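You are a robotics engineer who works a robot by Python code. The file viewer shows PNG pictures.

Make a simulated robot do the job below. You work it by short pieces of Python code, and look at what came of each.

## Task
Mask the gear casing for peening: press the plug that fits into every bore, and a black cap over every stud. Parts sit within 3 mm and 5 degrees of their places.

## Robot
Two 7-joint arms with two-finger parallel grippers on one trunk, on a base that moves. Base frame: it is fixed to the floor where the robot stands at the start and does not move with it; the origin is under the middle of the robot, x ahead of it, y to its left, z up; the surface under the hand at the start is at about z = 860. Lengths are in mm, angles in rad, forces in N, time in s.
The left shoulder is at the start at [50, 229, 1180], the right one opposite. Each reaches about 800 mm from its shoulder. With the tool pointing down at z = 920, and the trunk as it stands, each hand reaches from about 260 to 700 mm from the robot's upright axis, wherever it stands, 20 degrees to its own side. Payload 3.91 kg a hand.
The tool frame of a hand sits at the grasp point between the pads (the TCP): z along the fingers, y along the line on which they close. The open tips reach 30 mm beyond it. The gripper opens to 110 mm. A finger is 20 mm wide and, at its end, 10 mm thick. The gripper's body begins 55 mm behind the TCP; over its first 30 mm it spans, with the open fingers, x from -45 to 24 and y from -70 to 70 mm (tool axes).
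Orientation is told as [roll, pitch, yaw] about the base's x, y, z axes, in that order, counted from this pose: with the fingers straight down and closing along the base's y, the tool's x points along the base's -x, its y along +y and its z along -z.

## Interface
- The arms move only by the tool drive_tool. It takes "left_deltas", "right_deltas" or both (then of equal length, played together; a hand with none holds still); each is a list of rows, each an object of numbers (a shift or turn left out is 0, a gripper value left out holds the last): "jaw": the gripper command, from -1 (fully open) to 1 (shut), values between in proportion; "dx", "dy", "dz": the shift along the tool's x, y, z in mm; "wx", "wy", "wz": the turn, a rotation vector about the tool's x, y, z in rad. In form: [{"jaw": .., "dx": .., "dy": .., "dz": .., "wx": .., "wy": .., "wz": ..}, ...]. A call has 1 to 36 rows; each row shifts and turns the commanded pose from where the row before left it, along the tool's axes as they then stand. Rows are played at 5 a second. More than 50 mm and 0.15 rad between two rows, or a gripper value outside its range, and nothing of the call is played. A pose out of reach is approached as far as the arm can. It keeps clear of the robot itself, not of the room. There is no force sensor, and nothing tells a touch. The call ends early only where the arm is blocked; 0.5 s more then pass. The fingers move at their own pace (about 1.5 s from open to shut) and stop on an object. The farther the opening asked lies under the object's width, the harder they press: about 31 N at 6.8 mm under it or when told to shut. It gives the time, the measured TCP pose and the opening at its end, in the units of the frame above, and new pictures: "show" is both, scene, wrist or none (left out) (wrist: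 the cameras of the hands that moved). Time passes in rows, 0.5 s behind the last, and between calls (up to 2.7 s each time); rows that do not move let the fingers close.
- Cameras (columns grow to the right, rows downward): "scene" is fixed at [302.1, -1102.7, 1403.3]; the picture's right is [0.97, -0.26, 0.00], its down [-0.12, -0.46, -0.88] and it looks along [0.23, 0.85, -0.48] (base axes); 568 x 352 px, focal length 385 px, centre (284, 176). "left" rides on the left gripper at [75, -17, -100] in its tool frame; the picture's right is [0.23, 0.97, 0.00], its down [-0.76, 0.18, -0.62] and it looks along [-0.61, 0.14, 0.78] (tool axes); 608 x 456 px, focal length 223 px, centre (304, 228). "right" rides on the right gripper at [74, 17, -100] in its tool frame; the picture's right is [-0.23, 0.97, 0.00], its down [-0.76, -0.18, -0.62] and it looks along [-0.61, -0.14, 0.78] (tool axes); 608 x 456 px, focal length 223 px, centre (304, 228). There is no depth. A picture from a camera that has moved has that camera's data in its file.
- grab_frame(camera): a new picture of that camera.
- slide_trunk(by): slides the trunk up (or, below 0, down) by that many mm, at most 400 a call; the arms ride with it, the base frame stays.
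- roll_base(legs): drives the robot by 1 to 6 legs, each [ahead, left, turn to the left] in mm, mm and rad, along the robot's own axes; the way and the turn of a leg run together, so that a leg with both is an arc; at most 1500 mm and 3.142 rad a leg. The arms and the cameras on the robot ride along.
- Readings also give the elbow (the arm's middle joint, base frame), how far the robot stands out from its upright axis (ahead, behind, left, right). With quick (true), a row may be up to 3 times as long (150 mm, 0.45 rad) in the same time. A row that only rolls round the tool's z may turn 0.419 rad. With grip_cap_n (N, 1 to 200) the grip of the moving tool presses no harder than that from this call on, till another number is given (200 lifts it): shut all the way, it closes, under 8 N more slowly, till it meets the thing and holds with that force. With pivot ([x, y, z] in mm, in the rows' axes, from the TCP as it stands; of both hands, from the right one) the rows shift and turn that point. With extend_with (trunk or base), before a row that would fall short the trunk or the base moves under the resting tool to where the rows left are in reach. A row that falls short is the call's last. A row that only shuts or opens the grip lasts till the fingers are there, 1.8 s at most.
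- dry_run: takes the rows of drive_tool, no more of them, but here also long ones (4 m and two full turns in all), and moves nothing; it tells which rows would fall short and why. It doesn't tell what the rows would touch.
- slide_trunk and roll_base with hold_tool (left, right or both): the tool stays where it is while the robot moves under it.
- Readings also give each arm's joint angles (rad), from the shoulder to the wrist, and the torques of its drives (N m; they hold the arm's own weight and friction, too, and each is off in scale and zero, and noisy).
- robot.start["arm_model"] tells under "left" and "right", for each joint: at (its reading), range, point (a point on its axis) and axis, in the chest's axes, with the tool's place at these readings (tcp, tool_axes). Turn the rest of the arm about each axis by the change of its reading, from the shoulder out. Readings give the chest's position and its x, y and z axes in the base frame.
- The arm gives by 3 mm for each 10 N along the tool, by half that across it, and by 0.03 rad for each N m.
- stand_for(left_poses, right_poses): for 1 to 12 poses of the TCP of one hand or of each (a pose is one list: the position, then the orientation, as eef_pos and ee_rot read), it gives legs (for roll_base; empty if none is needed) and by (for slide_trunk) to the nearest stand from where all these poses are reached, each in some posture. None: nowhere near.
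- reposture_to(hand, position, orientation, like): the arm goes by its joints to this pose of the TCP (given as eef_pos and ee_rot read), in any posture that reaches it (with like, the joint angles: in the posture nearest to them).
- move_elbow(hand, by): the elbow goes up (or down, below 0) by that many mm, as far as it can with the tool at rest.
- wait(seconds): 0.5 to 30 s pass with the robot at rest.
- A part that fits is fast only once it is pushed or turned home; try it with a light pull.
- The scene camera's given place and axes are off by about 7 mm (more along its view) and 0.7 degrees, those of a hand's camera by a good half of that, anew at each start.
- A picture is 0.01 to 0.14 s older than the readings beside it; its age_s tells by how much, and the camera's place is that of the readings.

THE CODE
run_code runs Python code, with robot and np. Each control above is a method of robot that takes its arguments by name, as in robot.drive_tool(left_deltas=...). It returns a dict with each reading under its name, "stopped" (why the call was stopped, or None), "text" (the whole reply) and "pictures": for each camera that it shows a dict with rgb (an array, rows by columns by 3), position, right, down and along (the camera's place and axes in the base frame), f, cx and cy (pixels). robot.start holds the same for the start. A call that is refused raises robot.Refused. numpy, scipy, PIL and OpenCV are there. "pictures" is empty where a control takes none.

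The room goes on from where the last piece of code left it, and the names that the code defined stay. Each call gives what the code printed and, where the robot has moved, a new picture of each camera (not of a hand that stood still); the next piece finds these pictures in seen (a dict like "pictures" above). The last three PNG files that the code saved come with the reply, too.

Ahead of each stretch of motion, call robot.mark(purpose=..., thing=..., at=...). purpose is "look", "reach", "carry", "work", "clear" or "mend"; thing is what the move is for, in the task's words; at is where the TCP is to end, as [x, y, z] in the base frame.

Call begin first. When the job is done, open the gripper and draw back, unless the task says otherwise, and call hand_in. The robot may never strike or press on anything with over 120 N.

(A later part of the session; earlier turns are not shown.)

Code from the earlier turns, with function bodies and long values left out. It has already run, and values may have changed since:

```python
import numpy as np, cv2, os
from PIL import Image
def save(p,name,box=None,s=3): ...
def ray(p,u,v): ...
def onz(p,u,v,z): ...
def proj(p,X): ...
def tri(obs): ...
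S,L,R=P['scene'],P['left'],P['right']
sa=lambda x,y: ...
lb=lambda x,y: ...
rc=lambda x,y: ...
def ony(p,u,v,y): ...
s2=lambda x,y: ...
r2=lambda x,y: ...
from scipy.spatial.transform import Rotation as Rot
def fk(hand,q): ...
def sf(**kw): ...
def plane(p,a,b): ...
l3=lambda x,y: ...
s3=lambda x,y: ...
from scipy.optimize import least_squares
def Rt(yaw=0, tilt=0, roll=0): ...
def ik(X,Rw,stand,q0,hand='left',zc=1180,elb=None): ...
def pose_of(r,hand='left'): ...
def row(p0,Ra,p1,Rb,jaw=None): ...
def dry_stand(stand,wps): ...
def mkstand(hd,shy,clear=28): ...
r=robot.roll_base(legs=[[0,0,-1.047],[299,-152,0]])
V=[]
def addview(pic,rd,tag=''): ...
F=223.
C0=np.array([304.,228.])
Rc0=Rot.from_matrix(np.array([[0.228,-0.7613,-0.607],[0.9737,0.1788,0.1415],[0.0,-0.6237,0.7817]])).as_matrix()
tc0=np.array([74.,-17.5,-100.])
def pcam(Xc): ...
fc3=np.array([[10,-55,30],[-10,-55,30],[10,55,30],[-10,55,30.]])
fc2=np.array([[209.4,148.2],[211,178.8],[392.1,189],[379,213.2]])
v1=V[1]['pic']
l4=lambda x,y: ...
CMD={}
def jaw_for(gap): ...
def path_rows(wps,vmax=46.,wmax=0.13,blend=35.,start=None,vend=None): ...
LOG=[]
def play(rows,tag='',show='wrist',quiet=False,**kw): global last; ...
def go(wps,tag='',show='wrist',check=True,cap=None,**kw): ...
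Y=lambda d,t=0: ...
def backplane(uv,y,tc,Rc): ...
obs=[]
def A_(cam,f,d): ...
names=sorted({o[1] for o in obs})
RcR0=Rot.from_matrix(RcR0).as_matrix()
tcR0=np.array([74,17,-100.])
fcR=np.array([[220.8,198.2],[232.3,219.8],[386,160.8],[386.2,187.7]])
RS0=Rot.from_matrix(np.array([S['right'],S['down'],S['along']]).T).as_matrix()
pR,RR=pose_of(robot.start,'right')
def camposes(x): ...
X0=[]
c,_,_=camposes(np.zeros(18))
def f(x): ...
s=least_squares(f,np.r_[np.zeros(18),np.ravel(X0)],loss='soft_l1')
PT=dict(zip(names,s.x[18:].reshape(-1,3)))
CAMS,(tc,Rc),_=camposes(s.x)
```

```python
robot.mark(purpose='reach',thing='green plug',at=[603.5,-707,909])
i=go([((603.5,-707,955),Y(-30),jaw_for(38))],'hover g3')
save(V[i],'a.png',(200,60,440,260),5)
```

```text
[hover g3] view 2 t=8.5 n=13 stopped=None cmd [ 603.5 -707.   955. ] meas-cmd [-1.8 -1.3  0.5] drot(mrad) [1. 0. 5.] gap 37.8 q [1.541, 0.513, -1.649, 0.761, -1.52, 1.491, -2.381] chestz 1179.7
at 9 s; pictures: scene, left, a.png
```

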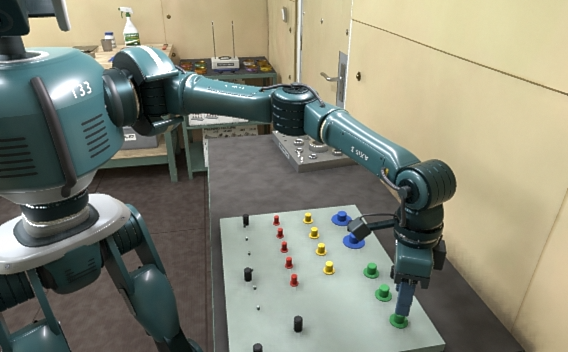

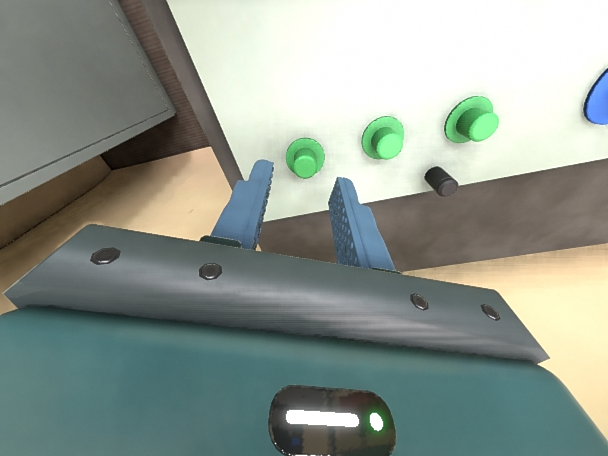

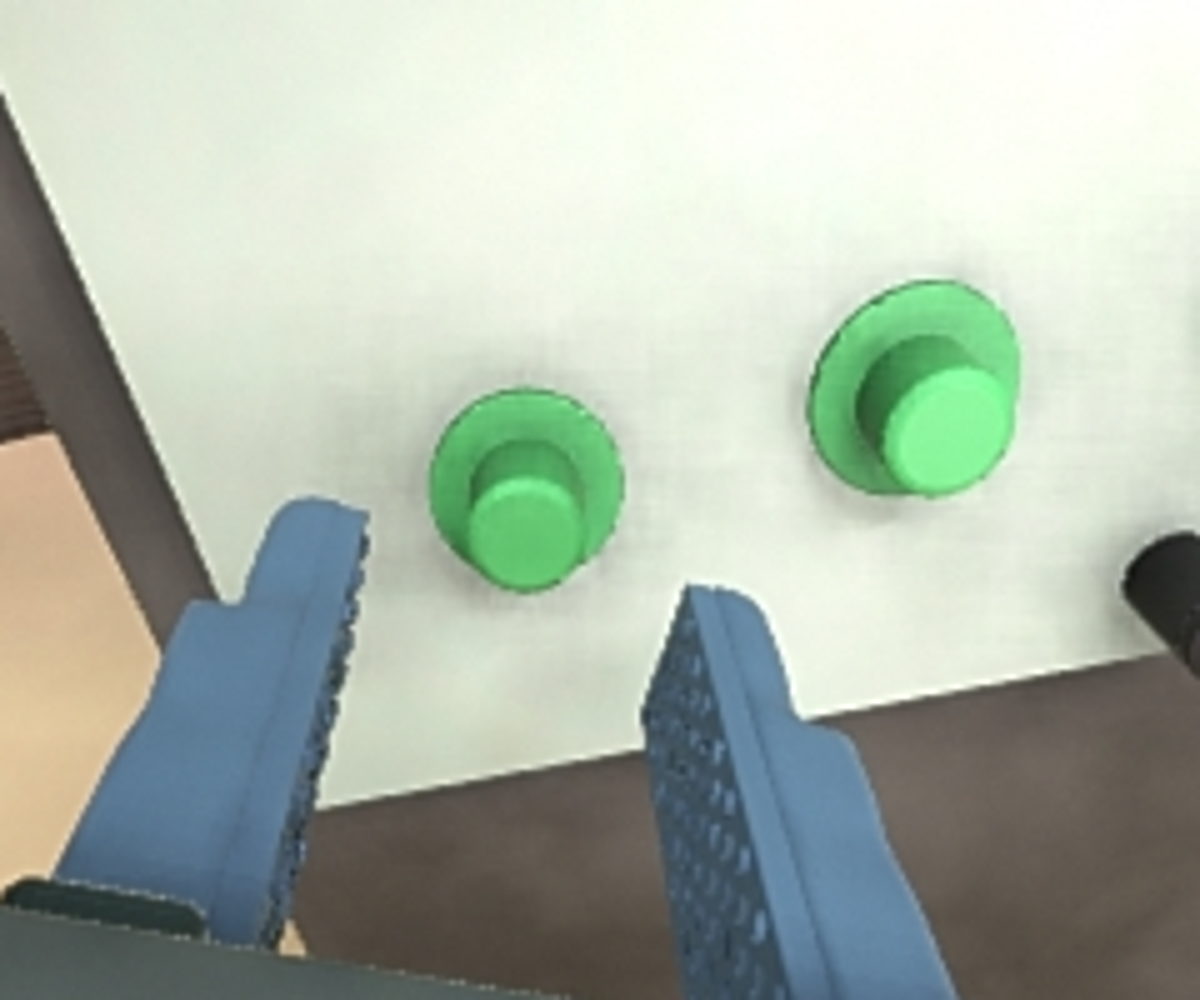

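```python
from scipy.ndimage import map_coordinates, gaussian_filter1d
from scipy.sparse import lil_matrix
PAR={};PRI={}
def par(n,v,sig=None,mean=None):
    PAR[n]=float(v)
    if sig: PRI[n]=(float(v if mean is None else mean),sig)
par('0',0)
_w=Rot.from_matrix(Rc0.T@Rc).as_rotvec()
for k in range(3): par('mt%d'%k,(tc-tc0)[k],6,0);par('mw%d'%k,_w[k],.015,0)
par('ztray',873,3)
TYP={}
for t,(rf,rk) in dict(r=(9,5.5),y=(12.5,8),g=(17,10),b=(27,11)).items():
    par(t+'_rf',rf,3);par(t+'_rk',rk,3)
    TYP[t]=[(t+'_rf','0','tf'),(t+'_rk','tf','hk')]
par('tf',2,.5);par('hk',21,3);par('c_r',8,3);par('c_h',26,3)
TYP['c']=[('c_r','0','c_h')]
OBJ={}
def obj(n,t,x,y,zb,frame='w',v0=0,v1=10**6,sig=None):
    par(n+'_x',x,sig);par(n+'_y',y,sig);OBJ[n]=dict(t=t,zb=zb,frame=frame,v0=v0,v1=v1)
PT['g3']=np.array([603.5,-707,894])
for n in PT:
    if n[0] in 'rygbc': obj(n,n[0],PT[n][0],PT[n][1],'ztray')
def initview(i,sp=0.7,sw=.002):
    v=V[i]
    if 'f' not in v:
        v['f']=v['rgb'].astype(np.float32)
        # second, independent reading of the pose through the camera's given place
        pc=v['pic'];p2=pc['position']-v['R']@np.array([74.3,-17.5,-99.8])
        v['p0']=(v['p']+p2)/2
        for k in range(3):par(f'v{i}t{k}',0,sp);par(f'v{i}w{k}',0,sw)
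def g3_(pre,D=None): D=D or PAR; return np.array([D[pre+'%d'%k] for k in range(3)])
def mount(D=None): return tc0+g3_('mt',D),Rc0@Rot.from_rotvec(g3_('mw',D)).as_matrix()
def tool(i,D=None): return V[i]['p0']+g3_(f'v{i}t',D),Rot.from_rotvec(g3_(f'v{i}w',D)).as_matrix()@V[i]['R']
FL=np.diag([-1.,1,-1])  # held frame: tool frame turned so that z is up
def cam(i,frame='w',D=None):
    t,Rm=mount(D)
    if frame=='t': return FL@t,FL@Rm
    p,Rw=tool(i,D);return p+Rw@t,Rw@Rm
def pj(i,X,frame='w'):
    t,Rm=cam(i,frame);return pcam((np.array(X,float)-t)@Rm)
BODY=np.array([[0,225],[60,212],[95,218],[480,280],[520,305],[608,380],[608,456],[0,456]],np.float32)
def cyls(i):
    out=[]
    for n,o in OBJ.items():
        if not(o['v0']<=i<=o['v1']):continue
        for c in TYP[o['t']]:
            if len(c)>3:continue
            out.append((n,o['frame'],PAR[n+'_x'],PAR[n+'_y'],PAR[c[0]],PAR[o['zb']]+PAR[c[1]],PAR[o['zb']]+PAR[c[2]]))
    return out
def hidden(i,X,frame,own,CY):
    """is the line camera->X blocked (own cylinders shrunk, others grown)"""
    p,Rw=tool(i);Xw=X if frame=='w' else p+(X@FL)@Rw.T;Xt=((Xw-p)@Rw)@FL
    hid=np.zeros(len(X),bool)
    for n,fr,cx,cy,r,z0,z1 in CY:
        o=cam(i,fr)[0];Q=Xw if fr=='w' else Xt;d=Q-o
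        m=-0.15 if n==own else 1.2
        ta=(z1+m-o[2])/d[:,2];tb=np.minimum((z0-m-o[2])/d[:,2],1)
        ts=np.clip(((cx-o[0])*d[:,0]+(cy-o[1])*d[:,1])/(d[:,0]**2+d[:,1]**2),ta,np.maximum(tb,ta))
        hid|=(tb>ta)&(np.hypot(o[0]+ts*d[:,0]-cx,o[1]+ts*d[:,1]-cy)<r+m)
    return hid
def fmask(i):
    v=V[i]
    if 'mask' not in v:
        m=np.zeros((456,608),np.uint8);cv2.fillPoly(m,[BODY.astype(np.int32)],1);g=v['gap']/2
        for s_ in(-1,1):
            for th,za,zb in((10.5,-60,30),(18,-60,10),(24,-60,-8)):
                B=np.array([[x,s_*y,z] for x in(-10.5,10.5) for y in(g,g+th) for z in(za,zb)],float)
                cv2.fillConvexPoly(m,cv2.convexHull((pj(i,B@FL,'t')-.5).round().astype(np.int32)),1)
        v['mask']=cv2.dilate(m,np.ones((5,5),np.uint8))
    return v['mask']
def samples(i,n,CY,step=2.):
    o=OBJ[n];fr=o['frame'];t,Rm=cam(i,fr);cx,cy,zb=PAR[n+'_x'],PAR[n+'_y'],PAR[o['zb']]
    dc=(np.array([cx,cy,zb])-t)@Rm
    if dc[2]<25:return []
    sc=F/dc[2];az=np.arctan2(t[1]-cy,t[0]-cx);dist=np.hypot(t[1]-cy,t[0]-cx);out=[]
    for c in TYP[o['t']]:
        r=PAR[c[0]];half=np.arccos(min(r/dist,.999));N=int(np.clip(2*np.pi*r*sc/step,16,70));ph=az+(np.arange(N)+.5)*2*np.pi/N
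        near=np.cos(ph-az)>np.cos(half);L_=[]
        if len(c)>3: L_=[(f_,1.,0) for f_ in ph]
        else:
            hpx=np.linalg.norm(pj(i,[cx,cy,zb+PAR[c[1]]],fr)-pj(i,[cx,cy,zb+PAR[c[2]]],fr))
            for f_,ne in zip(ph,near):
                if not ne or o.get('toprim'): L_.append((f_,1.,0))
                elif c is TYP[o['t']][0] and not o.get('nobase'): L_.append((f_,0.,0))
            M=int(hpx/step)
            for s_ in(-1,1):
                for a in (np.arange(M)+.5)/max(M,1):L_.append((az+s_*half,a,1))
        if not L_:continue
        L_=np.array(L_);ph,a,side=L_.T;z=zb+PAR[c[1]]*(1-a)+PAR[c[2]]*a
        X=np.c_[cx+r*np.cos(ph),cy+r*np.sin(ph),z]
        Tn=np.where(side[:,None]>0,[0,0,1.],np.c_[-np.sin(ph),np.cos(ph),0*ph])
        u=pj(i,X,fr);tn=pj(i,X+.1*Tn,fr)-u;nn=np.c_[tn[:,1],-tn[:,0]];nn/=np.linalg.norm(nn,axis=1)[:,None]
        ow=pj(i,X+.1*np.c_[np.cos(ph),np.sin(ph),0*ph],fr)-u;nn*=np.sign((nn*ow).sum(1))[:,None]
        ok=(u[:,0]>5)&(u[:,0]<603)&(u[:,1]>5)&(u[:,1]<450)&~hidden(i,X,fr,n,CY)
        ok[ok]&=fmask(i)[u[ok,1].astype(int),u[ok,0].astype(int)]==0
        for k in np.where(ok)[0]:out.append(dict(i=i,n=n,c=c,ph=ph[k],a=a[k],u=u[k],nn=nn[k]))
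    return out
def edges(i,names=None,rad=3.,thr=8):
    initview(i);CY=cyls(i);out=[]
    for n,o in OBJ.items():
        if not(o['v0']<=i<=o['v1']) or (names is not None and n not in names) or o.get('skip'):continue
        sm=samples(i,n,CY)
        if len(sm)<6:continue
        u=np.array([s['u'] for s in sm]);nn=np.array([s['nn'] for s in sm]);tt=np.c_[-nn[:,1],nn[:,0]]
        ts=np.arange(-rad-1.5,rad+1.51,.25);pr=0
        for k in(-.7,0,.7):
            Q=u[:,None]+ts[None,:,None]*nn[:,None]+k*tt[:,None]-.5
            pr=pr+np.stack([map_coordinates(V[i]['f'][...,c],[Q[...,1],Q[...,0]],order=1,mode='nearest') for c in range(3)],-1)/3
        gr=gaussian_filter1d(pr,2.,axis=1,order=1,mode='nearest')*4
        for k,s in enumerate(sm):
            g=gr[k].mean(-1)*s['c'][3] if len(s['c'])>3 else np.linalg.norm(gr[k],axis=-1)/1.73
            w=g*np.exp(-.5*(ts/(rad*1.2))**2);j=6+np.argmax(w[6:-6])
            j=j-2+np.argmax(g[j-2:j+3])
            if g[j]<thr or g[j]<g[j-1] or g[j]<g[j+1]:continue
            dd=.5*(g[j-1]-g[j+1])/(g[j-1]-2*g[j]+g[j+1]-1e-9)
            s['e']=s['u']+(ts[j]+.25*dd)*s['nn'];s['g']=g[j];out.append(s)
    return out
FING=[(0,X,u) for X,u in zip(fc3,fc2)]+[(2,np.array(X,float),np.array(u)) for X,u in[([10,-18.9,30],[273.6,162.4]),([10,18.9,30],[338,177.2]),([-10,18.9,30],[328.4,203])]]
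def solve(E,free,sig=.5,fing=True,verbose=False):
    keys=list(PAR);ix={k:j for j,k in enumerate(keys)};x0=np.array([PAR[k] for k in keys]);fi=np.array([ix[k] for k in free])
    I=np.array([[ix[s['n']+'_x'],ix[s['n']+'_y'],ix[OBJ[s['n']]['zb']],ix[s['c'][0]],ix[s['c'][1]],ix[s['c'][2]]] for s in E])
    ph=np.array([s['ph'] for s in E]);a=np.array([s['a'] for s in E]);e=np.array([s['e'] for s in E]);nn=np.array([s['nn'] for s in E]);cs,sn=np.cos(ph),np.sin(ph)
    vk=[(s['i'],OBJ[s['n']]['frame']) for s in E];uk=sorted(set(vk));vi=np.array([uk.index(k) for k in vk])
    pk=[k for k in free if k in PRI];pi=np.array([ix[k] for k in pk],int);pm=np.array([PRI[k][0] for k in pk]);ps=np.array([PRI[k][1] for k in pk])
    f3=np.array([f[1] for f in FING]);f2=np.array([f[2] for f in FING])
    def res(x):
        D=dict(zip(keys,x));cm=[cam(i,fr,D) for i,fr in uk];T=np.array([c[0] for c in cm])[vi];Rm=np.array([c[1] for c in cm])[vi]
        r=x[I[:,3]];X=np.c_[x[I[:,0]]+r*cs,x[I[:,1]]+r*sn,x[I[:,2]]+x[I[:,4]]*(1-a)+x[I[:,5]]*a]
        rr=((pcam(np.einsum('ni,nij->nj',X-T,Rm))-e)*nn).sum(1)/sig
        t,Rq=mount(D)
        return np.r_[rr,(pcam((f3-t)@Rq)-f2).ravel()/.5*fing,(x[pi]-pm)/ps]
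    x=x0.copy();ne=len(E)
    for it in range(6):
        r0=res(x)
        if it in(0,2):
            J=np.zeros((len(r0),len(fi)))
            for c,j in enumerate(fi):
                h=1e-5 if 'w' in keys[j][-2:] else 1e-3;x[j]+=h;J[:,c]=(res(x)-r0)/h;x[j]-=h
        w=np.ones(len(r0));w[:ne]=1/(1+(r0[:ne]/1.2)**2)
        H=J.T@(J*w[:,None])+1e-4*np.eye(len(fi));x[fi]-=np.linalg.solve(H,J.T@(w*r0))
    r0=res(x)
    for j in fi:PAR[keys[j]]=x[j]
    for s,q in zip(E,r0):s['r']=q*sig
    sd=dict(zip(free,np.sqrt(np.diag(np.linalg.inv(H)))))
    if verbose:print('n',ne,'med|r|',np.median(abs(r0[:ne]*sig)).round(2),'fing',(r0[ne:ne+2*len(f3)]*.5).round(1))
    return sd
vp=lambda i:[f'v{i}{a}{k}' for a in'tw' for k in range(3)]
MP=[f'm{a}{k}' for a in'tw' for k in range(3)]
def show(i,E,name,box=None,s=5):
    if box is None:
        u=np.array([e['u'] for e in E if e['i']==i]);box=(max(0,int(u[:,0].min())-15),max(0,int(u[:,1].min())-15),min(608,int(u[:,0].max())+15),min(456,int(u[:,1].max())+15));s=min(10,1400/(box[2]-box[0]),1100/(box[3]-box[1]))
    im=Image.fromarray(V[i]['rgb']).crop(box);im=np.array(im.resize((int(im.width*s),int(im.height*s)),Image.BICUBIC))
    for e in E:
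        if e['i']!=i:continue
        m=e['e']+e.get('r',0)*e['nn'] if 'e' in e else e['u']
        if 'e' in e:cv2.circle(im,tuple(((e['e']-box[:2])*s).astype(int).tolist()),1,(0,255,255),-1)
        cv2.circle(im,tuple(((m-box[:2])*s).astype(int).tolist()),1,(255,0,255),-1)
    Image.fromarray(im).save(name)
TR=[n for n in OBJ]
DIM=[t+s for t in'rygb' for s in('_rf','_rk')]+['tf','hk','c_r','c_h','ztray']
for rad in(4,3,2,2):
    E=sum([edges(i,rad=rad) for i in range(3)],[])
    sd=solve(E,MP+DIM+[n+s for n in TR for s in('_x','_y')]+sum([vp(i) for i in range(3)],[]),verbose=True)
print({k:(round(PAR[k],2),round(sd[k],2)) for k in DIM},mount()[0],g3_('mw')*57.3)
print({n:(round(PAR[n+'_x'],1),round(PAR[n+'_y'],1)) for n in TR})
for i in range(3):print(i,g3_(f'v{i}t'),g3_(f'v{i}w')*1000)
show(2,E,'a.png');show(1,E,'b.png')
```

```text
n 1175 med|r| 0.14 fing [ 0.4 -0.5 -0.3  1.1  0.5 -0.5 -0.4  0.8  1.1 -0.2 -0.7 -1.1 -0.9  0.7]
n 1107 med|r| 0.12 fing [ 0.4 -0.5 -0.2  1.1  0.5 -0.6 -0.3  0.8  1.1 -0.2 -0.7 -1.1 -0.9  0.6]
n 1109 med|r| 0.11 fing [ 0.4 -0.5 -0.2  1.1  0.5 -0.6 -0.3  0.8  1.1 -0.2 -0.7 -1.1 -0.9  0.7]
n 1110 med|r| 0.11 fing [ 0.4 -0.5 -0.2  1.1  0.5 -0.6 -0.3  0.8  1.1 -0.2 -0.7 -1.1 -0.9  0.7]
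{'r_rf': (np.float64(8.21), np.float64(0.09)), 'r_rk': (np.float64(5.85), np.float64(0.08)), 'y_rf': (np.float64(11.48), np.float64(0.1)), 'y_rk': (np.float64(7.51), np.float64(0.09)), 'g_rf': (np.float64(15.51), np.float64(0.07)), 'g_rk': (np.float64(8.81), np.float64(0.06)), 'b_rf': (np.float64(24.41), np.float64(0.11)), 'b_rk': (np.float64(10.73), np.float64(0.12)), 'tf': (np.float64(1.81), np.float64(0.21)), 'hk': (np.float64(19.19), np.float64(0.14)), 'c_r': (np.float64(7.19), np.float64(0.05)), 'c_h': (np.float64(23.51), np.float64(0.23)), 'ztray': (np.float64(875.2), np.float64(0.81))} [ 63.59 -13.8  -93.49] [-0.31 -0.09 -0.09]
{'b1': (np.float64(625.2), np.float64(-403.1)), 'b2': (np.float64(619.4), np.float64(-488.0)), 'c1': (np.float64(361.2), np.float64(-715.9)), 'c2': (np.float64(436.2), np.float64(-680.3)), 'c3': (np.float64(375.6), np.float64(-543.9)), 'c4': (np.float64(650.6), np.float64(-608.0)), 'c5': (np.float64(401.8), np.float64(-362.6)), 'c6': (np.float64(629.2), np.float64(-445.8)), 'g1': (np.float64(612.7), np.float64(-587.7)), 'g2': (np.float64(608.0), np.float64(-647.4)), 'g3': (np.float64(605.7), np.float64(-707.2)), 'r1': (np.float64(471.4), np.float64(-377.7)), 'r2': (np.float64(468.1), np.float64(-427.6)), 'r3': (np.float64(464.5), np.float64(-477.5)), 'r4': (np.float64(461.4), np.float64(-527.4)), 'r5': (np.float64(457.8), np.float64(-577.2)), 'y1': (np.float64(545.8), np.float64(-387.7)), 'y2': (np.float64(541.9), np.float64(-445.6)), 'y3': (np.float64(538.0), np.float64(-503.6)), 'y4': (np.float64(533.4), np.float64(-561.4))}
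0 [-0.14 -0.03  0.06] [-0.14  1.31  0.62]
1 [0.14 0.21 0.25] [-0.65  0.43 -0.24]
2 [-0.   -0.18 -0.43] [ 0.64 -0.69 -0.51]
at 9 s; pictures: a.png, b.png
```

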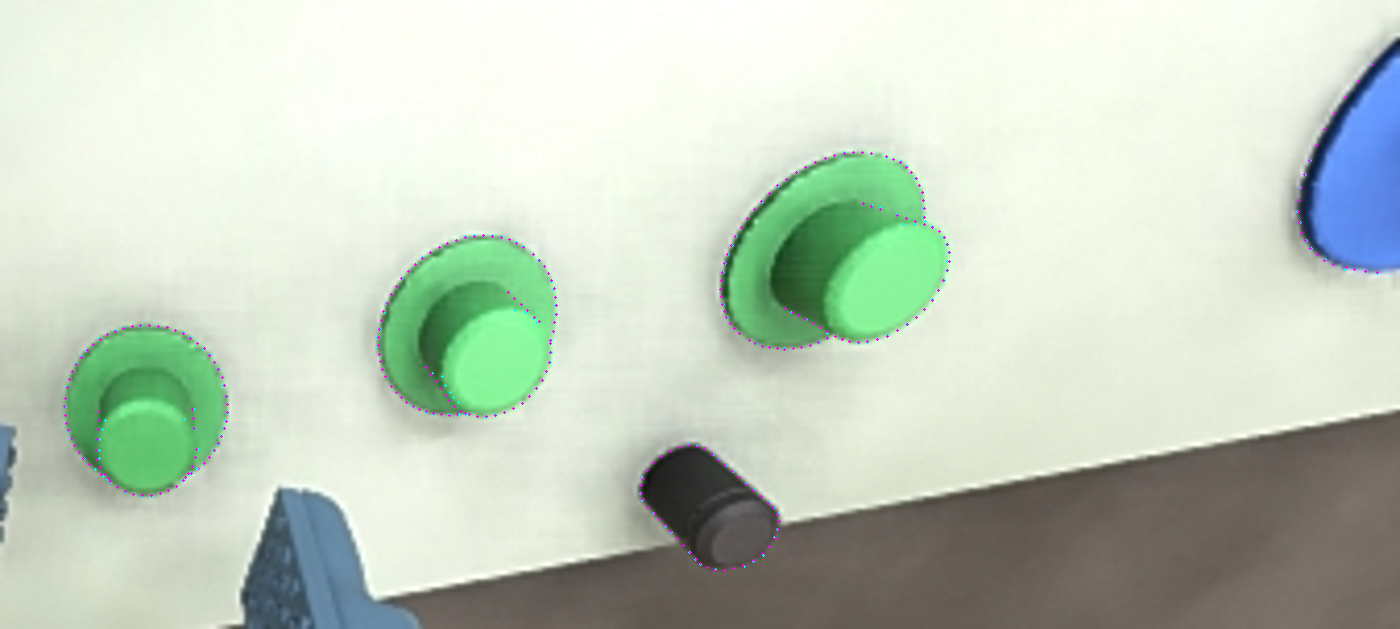

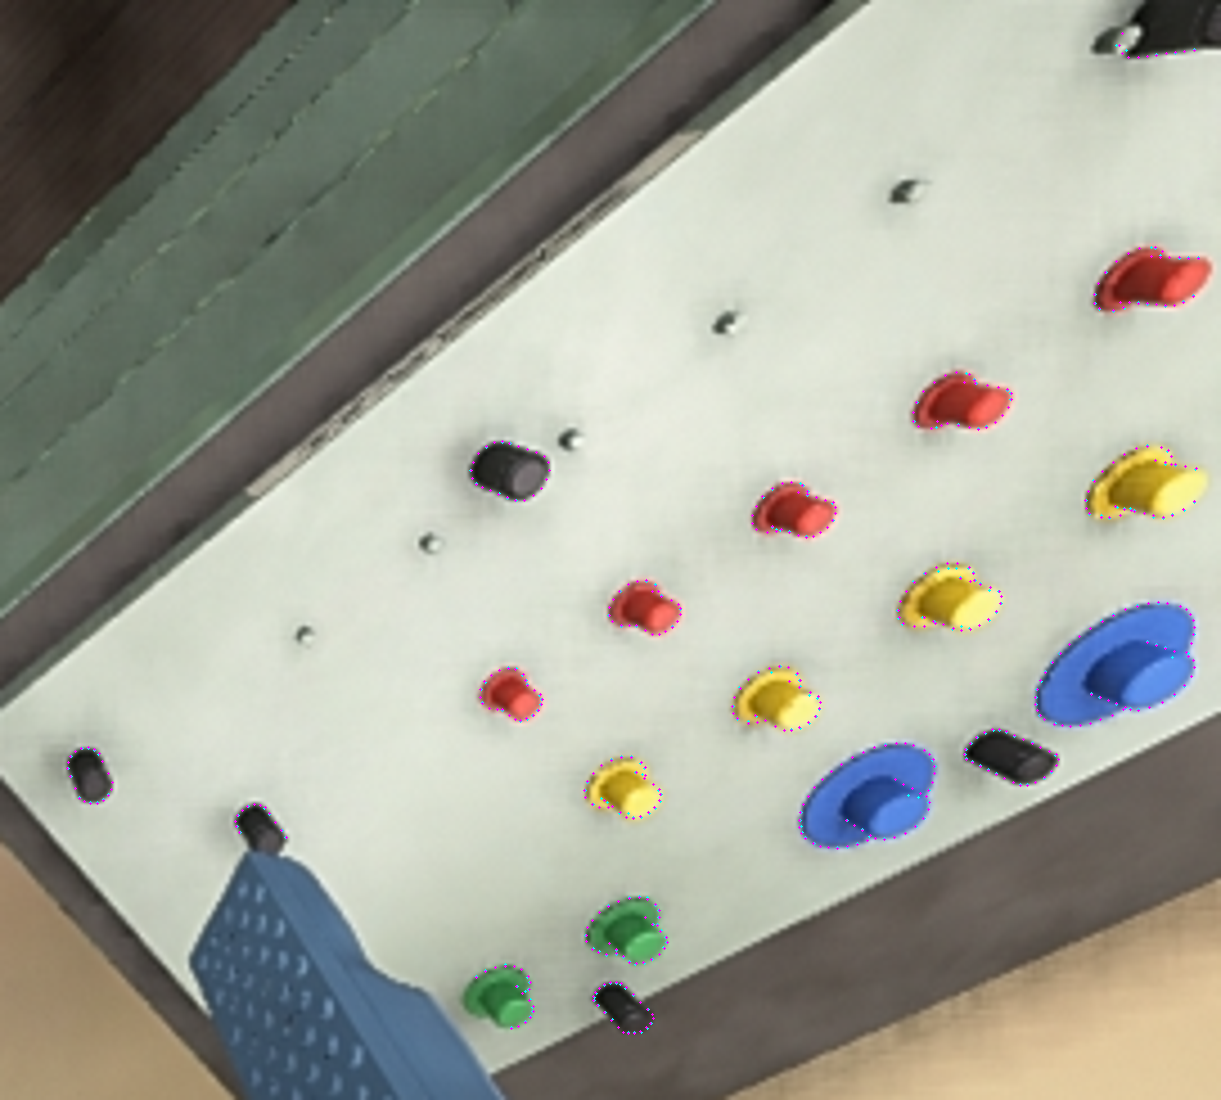

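```python
import inspect
par('fe',0.3,.6);par('fw',9.6,.6)
def solve(E,free,sig=.5,fing=True,verbose=False):
    keys=list(PAR);ix={k:j for j,k in enumerate(keys)};x0=np.array([PAR[k] for k in keys]);fi=np.array([ix[k] for k in free])
    I=np.array([[ix[s['n']+'_x'],ix[s['n']+'_y'],ix[OBJ[s['n']]['zb']],ix[s['c'][0]],ix[s['c'][1]],ix[s['c'][2]]] for s in E])
    ph=np.array([s['ph'] for s in E]);a=np.array([s['a'] for s in E]);e=np.array([s['e'] for s in E]);nn=np.array([s['nn'] for s in E]);cs,sn=np.cos(ph),np.sin(ph)
    vk=[(s['i'],OBJ[s['n']]['frame']) for s in E];uk=sorted(set(vk));ui={k:j for j,k in enumerate(uk)};vi=np.array([ui[k] for k in vk])
    pk=[k for k in free if k in PRI];pi=np.array([ix[k] for k in pk],int);pm=np.array([PRI[k][0] for k in pk]);ps=np.array([PRI[k][1] for k in pk])
    f3=np.array([f[1] for f in FING]);f2=np.array([f[2] for f in FING])
    p0=np.array([V[i]['p0'] if fr=='w' else np.zeros(3) for i,fr in uk]);Rv=np.array([V[i]['R'] if fr=='w' else FL for i,fr in uk])
    iv=np.array([[ix[k] for k in vp(i)] if fr=='w' else [ix['0']]*6 for i,fr in uk]);im=[ix[k] for k in MP]
    def res(x):
        t=tc0+x[im[:3]];Rq=Rc0@Rot.from_rotvec(x[im[3:]]).as_matrix()
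        Rw=Rot.from_rotvec(x[iv[:,3:]]).as_matrix()@Rv;T=(p0+x[iv[:,:3]]+Rw@t)[vi];Rm=(Rw@Rq)[vi]
        r=x[I[:,3]];X=np.c_[x[I[:,0]]+r*cs,x[I[:,1]]+r*sn,x[I[:,2]]+x[I[:,4]]*(1-a)+x[I[:,5]]*a]
        rr=((pcam(np.einsum('ni,nij->nj',X-T,Rm))-e)*nn).sum(1)/sig
        g=np.c_[np.sign(f3[:,0])*x[ix['fw']],f3[:,1]+np.sign(f3[:,1])*x[ix['fe']],f3[:,2]]
        return np.r_[rr,(pcam((g-t)@Rq)-f2).ravel()/.4*fing,(x[pi]-pm)/ps]
    x=x0.copy();ne=len(E)
    for it in range(6):
        r0=res(x)
        if it in(0,3):
            J=np.zeros((len(r0),len(fi)))
            for c,j in enumerate(fi):
                h=1e-5;x[j]+=h;J[:,c]=(res(x)-r0)/h;x[j]-=h
        w=np.ones(len(r0));w[:ne]=1/(1+(r0[:ne]/1.2)**2)
        H=J.T@(J*w[:,None])+1e-4*np.eye(len(fi));x[fi]-=np.linalg.solve(H,J.T@(w*r0))
    r0=res(x)
    for j in fi:PAR[keys[j]]=float(x[j])
    for s,q in zip(E,r0):s['r']=q*sig
    sd=dict(zip(free,np.sqrt(np.diag(np.linalg.inv(H))).tolist()))
    if verbose:print('n',ne,'med|r|',np.median(abs(r0[:ne]*sig)).round(2),'fing',(r0[ne:ne+2*len(f3)]*.4).round(1) if fing else '')
    return sd
MF=MP+['fe','fw']
XY=lambda ns:[n+s for n in ns for s in('_x','_y')]
sd=solve(E,MF+DIM+XY(TR)+sum([vp(i) for i in range(3)],[]),verbose=True)
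print(mount()[0],g3_('mw')*57.3,{k:(round(PAR[k],2),round(sd[k],2)) for k in['fe','fw','ztray','mt0','mt1','mt2','g3_x','g3_y']})
tgt=np.array([PAR['g3_x'],PAR['g3_y'],PAR['ztray']+2+2+30]);d=tgt-tool(2)[0];print(tgt,d)
rows=path_rows([(CMD['p']+[d[0],d[1],-15],None),(CMD['p']+d,None)],vmax=25,blend=8)+[dict(jaw=1.)]
i=play(rows,'grip g3')
save(V[i],'a.png',(220,110,400,260),7)
```

```text
n 1110 med|r| 0.1 fing [ 0.3  0.1 -0.4  0.1  0.1 -0.   0.   0.1  0.   0.2 -0.2 -0.3  0.1 -0.1]
[ 64.31 -13.95 -95.27] [-0.3  -0.08 -0.11] {'fe': (0.78, 0.21), 'fw': (9.6, 0.11), 'ztray': (877.03, 0.97), 'mt0': (-9.69, 0.4), 'mt1': (3.55, 0.26), 'mt2': (4.73, 0.61), 'g3_x': (605.0, 0.78), 'g3_y': (-706.81, 0.67)}
[ 605.   -706.81  911.03] [  2.5    1.18 -44.38]
[grip g3] view 3 t=10.3 n=5 stopped=None cmd [ 606.  -705.8  910.6] meas-cmd [ 0.2 -1.4  1.7] drot(mrad) [1. 0. 5.] gap 16.2 q [1.464, 0.485, -1.655, 0.696, -1.531, 1.415, -2.416] chestz 1179.7
at 10 s; pictures: scene, left, a.png
```

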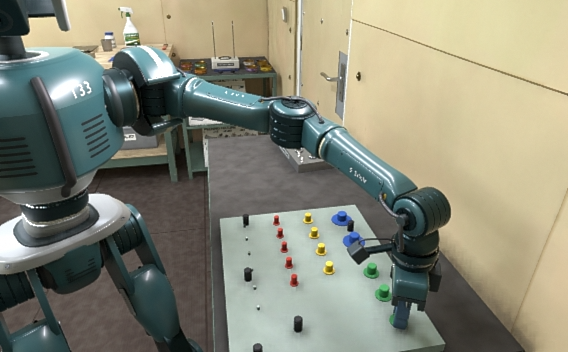

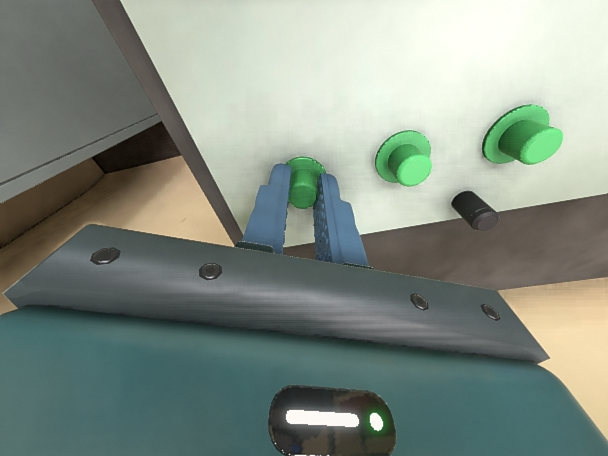

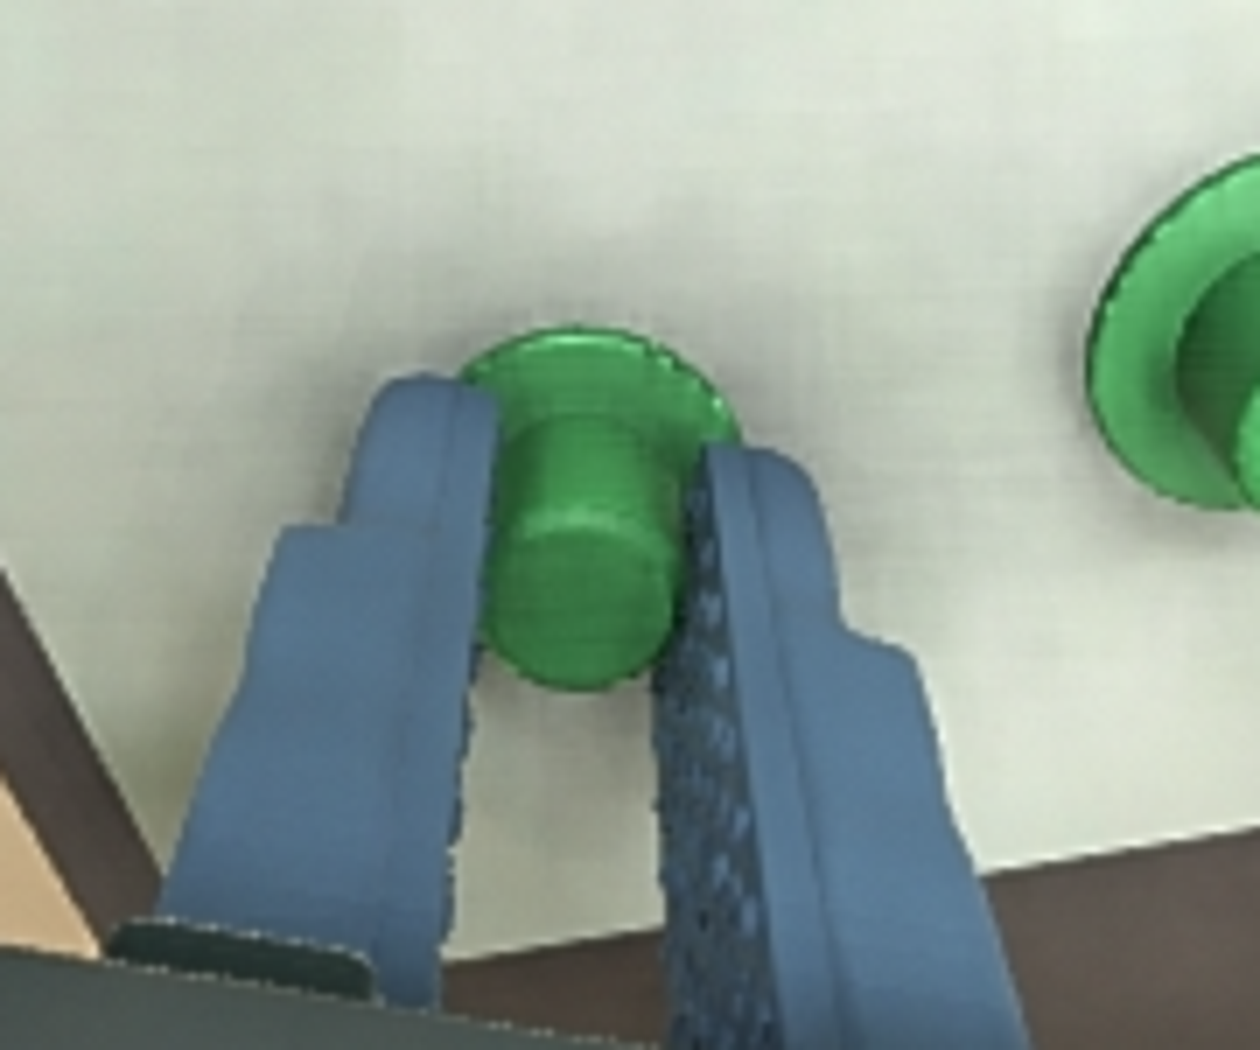

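```python
FING+=[(3,np.array(X,float),np.array(u)) for X,u in[([10,-8.1,30],[291.4,166.7]),([10,8.1,30],[320.7,173.3])]]
OBJ['g3']['v1']=2
def hold(name,t,i,x=0,y=0,z=-34):
    par(name+'_z',z);obj(name,t,x,y,name+'_z','t',v0=i)
hold('hg3','g',3)
for rad in(3,2):
    E=sum([edges(i,rad=rad) for i in range(4)],[])
    sd=solve(E,MF+DIM+XY(TR+['hg3'])+['hg3_z']+sum([vp(i) for i in range(4)],[]),verbose=True)
print(mount()[0],g3_('mw')*57.3,{k:(round(PAR[k],2),round(sd[k],2)) for k in['fe','fw','ztray','mt0','mt1','mt2','hg3_x','hg3_y','hg3_z','g_rf','g_rk','hk']},tool(3)[0])
def bp(i,u,v,z):
    t,Rm=cam(i);d=Rm@np.r_[(np.array([u,v])-C0)/F,1];return t+d*(z-t[2])/d[2]
for n,(x,y,z) in dict(B1=(413,498,907),B2=(756,542,907),G1=(606,385,899),G2=(243,548,899),G3=(558,595,899),Y1=(253,345,895),Y2=(440,302,895),Y3=(930,440,895),Y4=(858,612,895),R1=(755,301,887),R2=(867,333,887),S1=(195,203,887),S2=(322,236,887),S3=(1020,328,887)).items(): print(n,bp(0,*lb(x,y)[1:],z).round())
robot.mark(purpose='carry',thing='green plug',at=[646,36,933])
i=go([(CMD['p']+[0,0,75],None),((680,-330,1005),Y(-5)),((680,-90,1005),Y(12))],'way in',blend=[35,120])
save(V[i],'a.png',(100,0,608,300),2.8)
```

```text
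n 1394 med|r| 0.11 fing [ 0.3  0.2 -0.4  0.1  0.   0.1 -0.   0.1 -0.1  0.2 -0.2 -0.3  0.1 -0.1  0.2 -0.1  0.1 -0.2]
n 1393 med|r| 0.11 fing [ 0.3  0.2 -0.4  0.1  0.   0.1 -0.   0.1 -0.1  0.2 -0.2 -0.3  0.1 -0.1  0.2 -0.1  0.1 -0.2]
[ 64.4  -14.   -95.46] [-0.29 -0.06 -0.11] {'fe': (0.86, 0.15), 'fw': (9.59, 0.1), 'ztray': (877.67, 0.78), 'mt0': (-9.6, 0.32), 'mt1': (3.5, 0.23), 'mt2': (4.54, 0.49), 'hg3_x': (-0.56, 0.41), 'hg3_y': (-0.11, 0.19), 'hg3_z': (-33.63, 0.82), 'g_rf': (15.51, 0.06), 'g_rk': (8.86, 0.04), 'hk': (19.03, 0.1)} [ 605.52 -707.49  911.25]
B1 [699. -19. 907.]
B2 [693.  96. 907.]
G1 [645.  33. 899.]
G2 [743. -72. 899.]
G3 [741.  39. 899.]
Y1 [658. -77. 895.]
Y2 [629. -23. 895.]
Y3 [646. 142. 895.]
Y4 [728. 146. 895.]
R1 [612.  72. 887.]
R2 [615. 110. 887.]
S1 [ 616. -100.  887.]
S2 [619. -62. 887.]
S3 [602. 157. 887.]
[way in] view 4 t=14.4 n=18 stopped=None cmd [ 680.  -90. 1005.] meas-cmd [ 0.8  0.3 -2. ] drot(mrad) [-3. -1. -4.] gap 16.2 q [1.724, 2.131, -1.567, 1.508, -1.658, 1.698, -2.532] chestz 1179.0
at 14 s; pictures: scene, left, a.png
```

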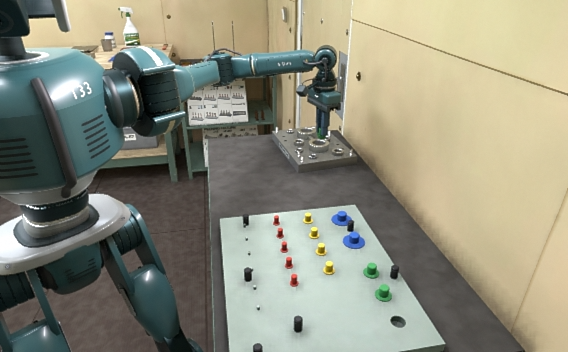

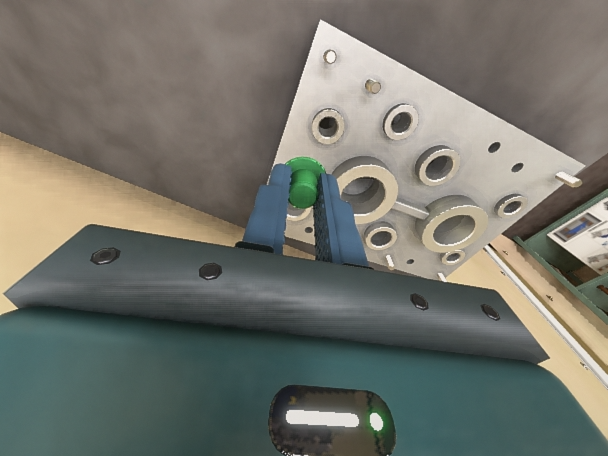

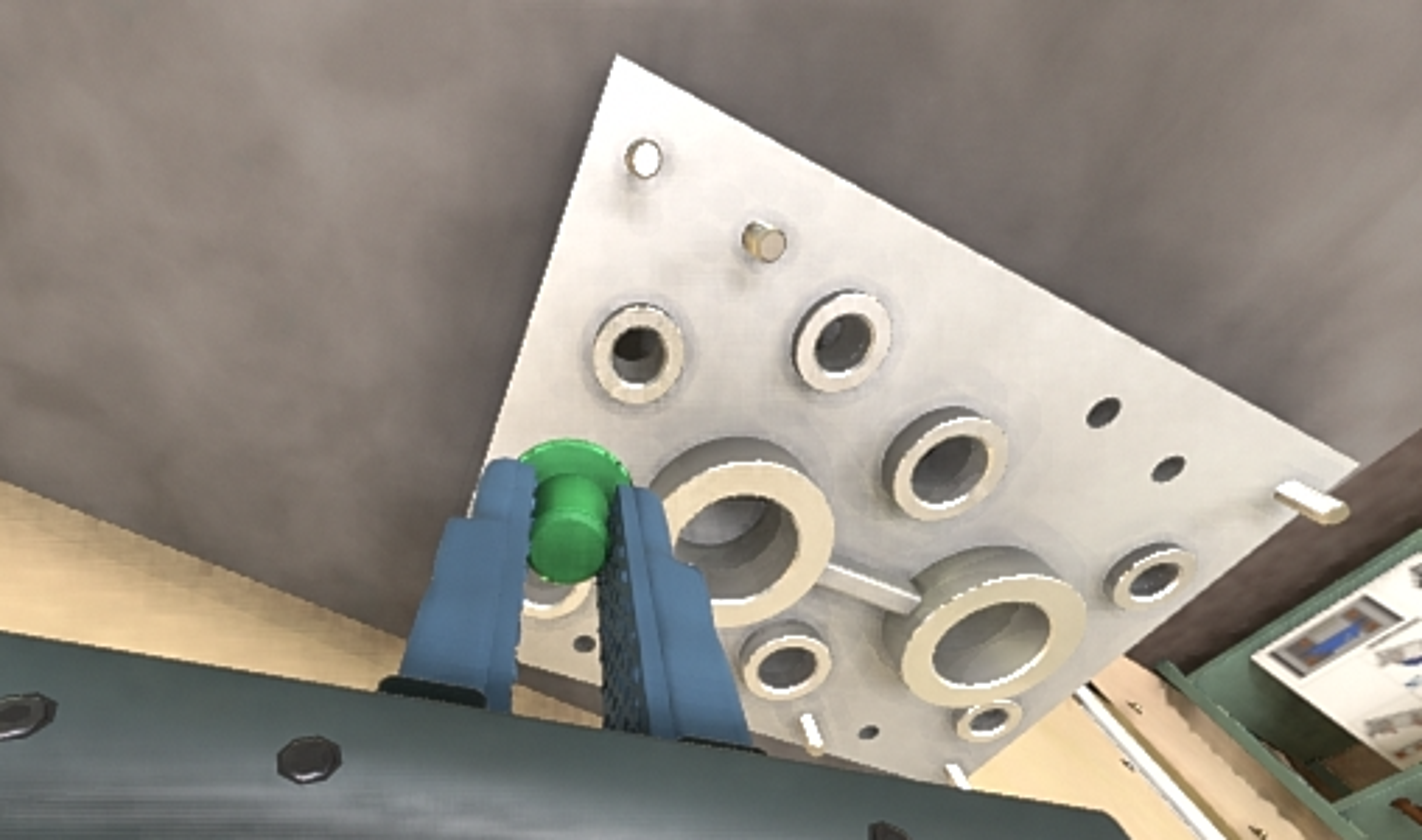

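```python
initview(4)
def tri2(ob):
    A=np.zeros((3,3));b=np.zeros(3)
    for i,u,v in ob:
        o,Rm=cam(i);d=Rm@np.r_[(np.array([u,v])-C0)/F,1];d/=np.linalg.norm(d);M=np.eye(3)-np.outer(d,d);A+=M;b+=M@o
    X=np.linalg.solve(A,b);return X,[(pj(i,X)-[u,v]).round(1) for i,u,v in ob]
a4=lambda x,y:(4,100+x/2.8,y/2.8);a0=lambda x,y:(0,220+x/7,170+y/7)
ini={}
for n,(p0_,p4) in dict(B1=((413,498),(735,543)),B2=((756,542),(993,640)),G1=((606,385),(950,467)),G3=((558,595),(787,665)),Y1=((253,345),(638,356)),Y2=((440,302),(843,342)),Y3=((930,440),(1155,578)),Y4=((858,612),(990,720)),R1=((755,301),(1104,412)),R2=((867,333),(1169,469)),S1=((183,245),(645,159)),S2=((316,266),(769,245)),S3=((1030,355),(1333,511)),k1=((145,155),(617,54)),k2=((1082,297),(1362,464))).items():
    X,rs=tri2([a0(*p0_),a4(*p4)]);ini[n]=X;print(n,X.round(1),rs)
print('R5',bp(*a4(585,644),887),'R3',bp(*a4(869,733),887),'S5',bp(*a4(807,718),887),'S6',bp(*a4(953,768),887),'G2',bp(0,*a0(243,548)[1:],899))
print('bench back edge',[bp(*a4(*q),862).round() for q in[(0,482),(200,560),(400,637),(590,712)]])
print('casing far edge',bp(*a4(520,663),887),bp(*a4(600,683),887),bp(*a4(930,775),887))
save(V[4],'a.png',(270,130,530,290),5.5)
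```

```text
B1 [696.5 -19.4 909.7] [array([-0.1, -0.2]), array([0.1, 0.4])]
B2 [689.7  94.7 910. ] [array([-0. , -0.1]), array([0. , 0.1])]
G1 [645.2  33.1 899.8] [array([0.1, 0.2]), array([-0.1, -0.5])]
G3 [739.9  38.5 899.9] [array([0. , 0.1]), array([-0. , -0.1])]
Y1 [659.9 -76.8 893.5] [array([0.2, 0.2]), array([-0.4, -0.6])]
Y2 [629.9 -22.6 894.2] [array([0.2, 0.2]), array([-0.3, -0.7])]
Y3 [646.  141.9 895.6] [array([0. , 0.1]), array([-0. , -0.2])]
Y4 [729.1 146.6 895.5] [array([0.1, 0.4]), array([-0.1, -0.8])]
R1 [610.7  72.2 889.2] [array([0.1, 0.2]), array([-0.2, -0.6])]
R2 [614.4 110.1 889.5] [array([0.2, 0.4]), array([-0.2, -0.8])]
S1 [617.3 -99.1 907.4] [array([-0., -0.]), array([0.1, 0.1])]
S2 [618.9 -60.6 903.4] [array([0.2, 0.2]), array([-0.4, -0.7])]
S3 [600.9 155.6 905.7] [array([0.3, 0.7]), array([-0.4, -1.6])]
k1 [ 601.8 -114.2  888.9] [array([0.2, 0.1]), array([-0.5, -0.7])]
k2 [585.3 169.2 889.8] [array([0. , 0.1]), array([-0. , -0.2])]
R5 [775.48 -38.67 887.  ] R3 [766.89 112.71 887.  ] S5 [771.39  78.41 887.  ] S6 [769.   170.37 887.  ] G2 [743.22 -71.64 899.  ]
bench back edge [array([ 818., -282.,  862.]), array([ 823., -205.,  862.]), array([ 828., -113.,  862.]), array([835.,  -7., 862.])]
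casing far edge [797.86 -60.29 887.  ] [793.47 -22.31 887.  ] [778.36 163.85 887.  ]
at 14 s; pictures: a.png
```

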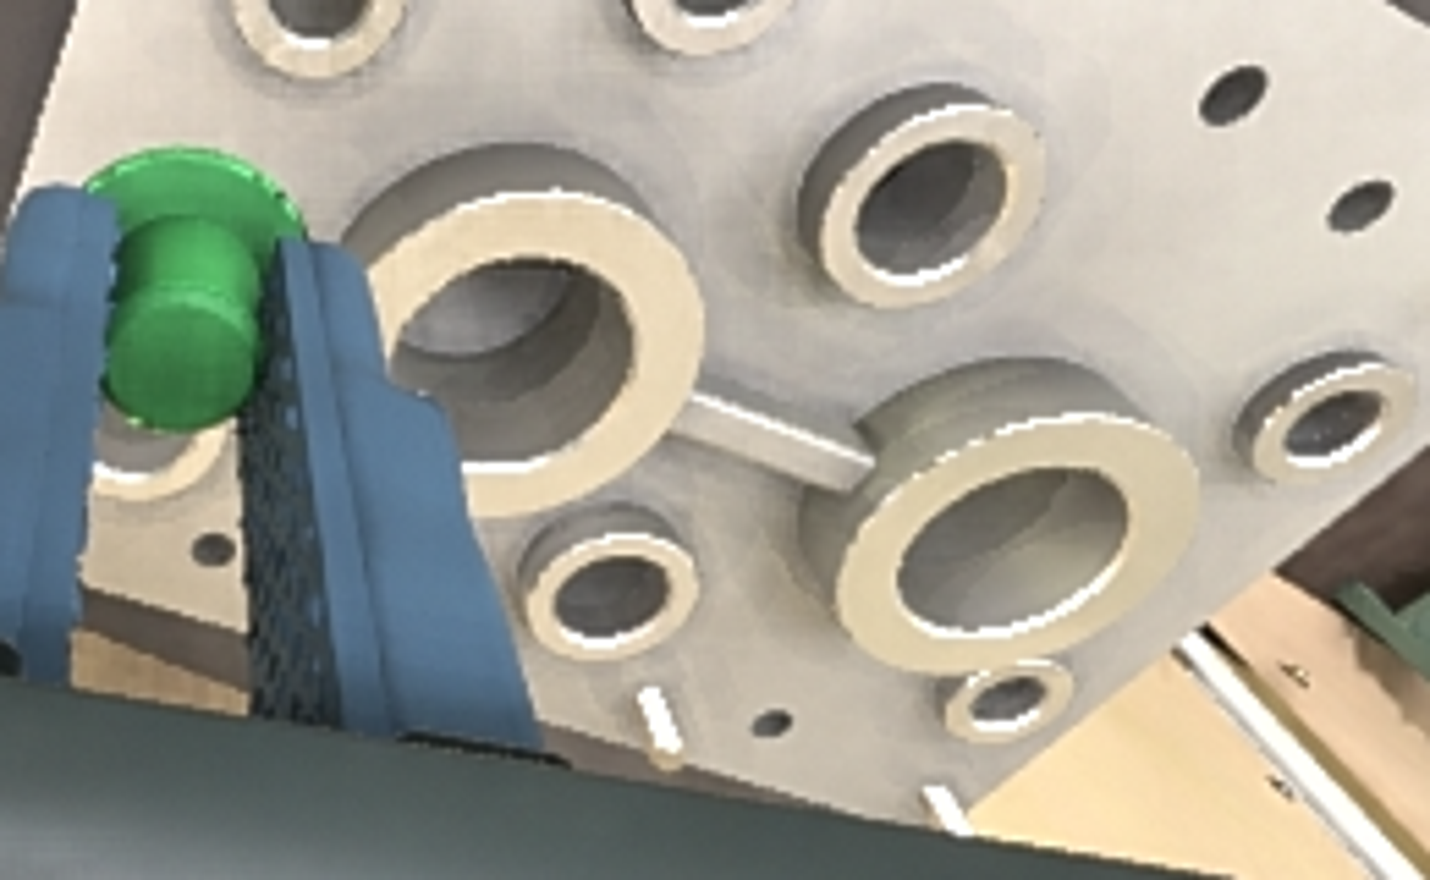

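```python
par('zc',889.3,3)
for t,(ro,ri,h) in dict(B=(32,20.5,20.5),G=(18,12,10.5),Y=(14,8.3,6)).items():
    par(t+'_ro',ro,3);par(t+'_ri',ri,3);par(t+'_h',h,2)
    TYP[t]=[(t+'_ro','0',t+'_h'),(t+'_ri',t+'_h',t+'_h',1)]
par('R_ri',5.2,2);TYP['R']=[('R_ri','0','0',1)]
par('S_r',4,1);par('S_h',17,3);TYP['S']=[('S_r','0','S_h')]
ini['G2']=bp(0,*a0(243,548)[1:],900);ini['R5']=bp(*a4(585,644),889.3);ini['R3']=bp(*a4(869,733),889.3);ini['S5']=bp(*a4(807,720),889.3);ini['S6']=bp(*a4(953,770),889.3)
CAS=[]
for n,X in ini.items():
    if n[0]=='k':continue
    obj(n,n[0],X[0],X[1],'zc');CAS.append(n)
    if n[0] in'BGY':OBJ[n]['toprim']=1;OBJ[n]['nobase']=1
    if n[0]=='S':OBJ[n]['skip']=1
CDIM=[t+s for t in'BGY' for s in('_ro','_ri','_h')]+['R_ri','zc']
CB=[n for n in CAS if n[0]!='S']
EE={i:edges(i,TR+['hg3'],rad=2) for i in range(4)}
for rad in(3,2,2):
    Ec=edges(0,CB,rad=min(rad,1.5))+edges(4,CB+['hg3'],rad=rad)
    sd=solve(sum(EE.values(),[])+Ec,MF+DIM+CDIM+XY(TR+CB+['hg3'])+['hg3_z']+sum([vp(i) for i in range(5)],[]),verbose=True)
print({k:round(PAR[k],2) for k in CDIM+['ztray','hg3_x','hg3_y','hg3_z']},mount()[0],g3_('mw')*57.3)
print({n:(round(PAR[n+'_x'],1),round(PAR[n+'_y'],1)) for n in CB})
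show(4,Ec,'a.png')
xy=lambda n:np.array([PAR[n+'_x'],PAR[n+'_y']])
i=go([(np.r_[xy('G1'),900+34+28],Y(25))],'hover G1')
save(V[i],'b.png',(60,0,608,300),2.6)
```

```text
n 2395 med|r| 0.13 fing [ 0.2  0.2 -0.4  0.1  0.   0.  -0.1  0.  -0.1  0.2 -0.2 -0.3  0.1 -0.1  0.2 -0.   0.1 -0.2]
n 2372 med|r| 0.13 fing [ 0.2  0.2 -0.4  0.1  0.   0.  -0.   0.  -0.1  0.2 -0.2 -0.3  0.1 -0.1  0.2 -0.   0.1 -0.2]
n 2373 med|r| 0.13 fing [ 0.3  0.2 -0.4  0.1  0.   0.  -0.   0.  -0.1  0.2 -0.2 -0.3  0.1 -0.1  0.2 -0.   0.1 -0.2]
{'B_ro': 32.73, 'B_ri': 20.94, 'B_h': 20.91, 'G_ro': 17.82, 'G_ri': 11.94, 'G_h': 10.96, 'Y_ro': 13.59, 'Y_ri': 8.13, 'Y_h': 6.03, 'R_ri': 4.76, 'zc': 890.16, 'ztray': 877.6, 'hg3_x': -0.32, 'hg3_y': -0.06, 'hg3_z': -34.18} [ 64.34 -14.13 -95.47] [-0.28 -0.01 -0.09]
{'B1': (697.7, -18.4), 'B2': (691.1, 95.0), 'G1': (645.9, 33.5), 'G3': (740.2, 38.9), 'Y1': (659.3, -76.6), 'Y2': (630.2, -22.6), 'Y3': (646.2, 142.2), 'Y4': (729.5, 146.9), 'R1': (610.7, 72.3), 'R2': (614.4, 110.5), 'G2': (742.9, -71.6), 'R5': (772.6, -40.0), 'R3': (764.0, 109.1)}
[hover G1] view 5 t=15.9 n=6 stopped=None cmd [645.9  33.5 962. ] meas-cmd [ 0.8 -1.4 -1.7] drot(mrad) [-2. -2. -5.] gap 16.2 q [1.726, 2.323, -1.637, 1.358, -1.684, 1.595, -2.639] chestz 1178.5
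at 16 s; pictures: scene, left, a.png, b.png
```

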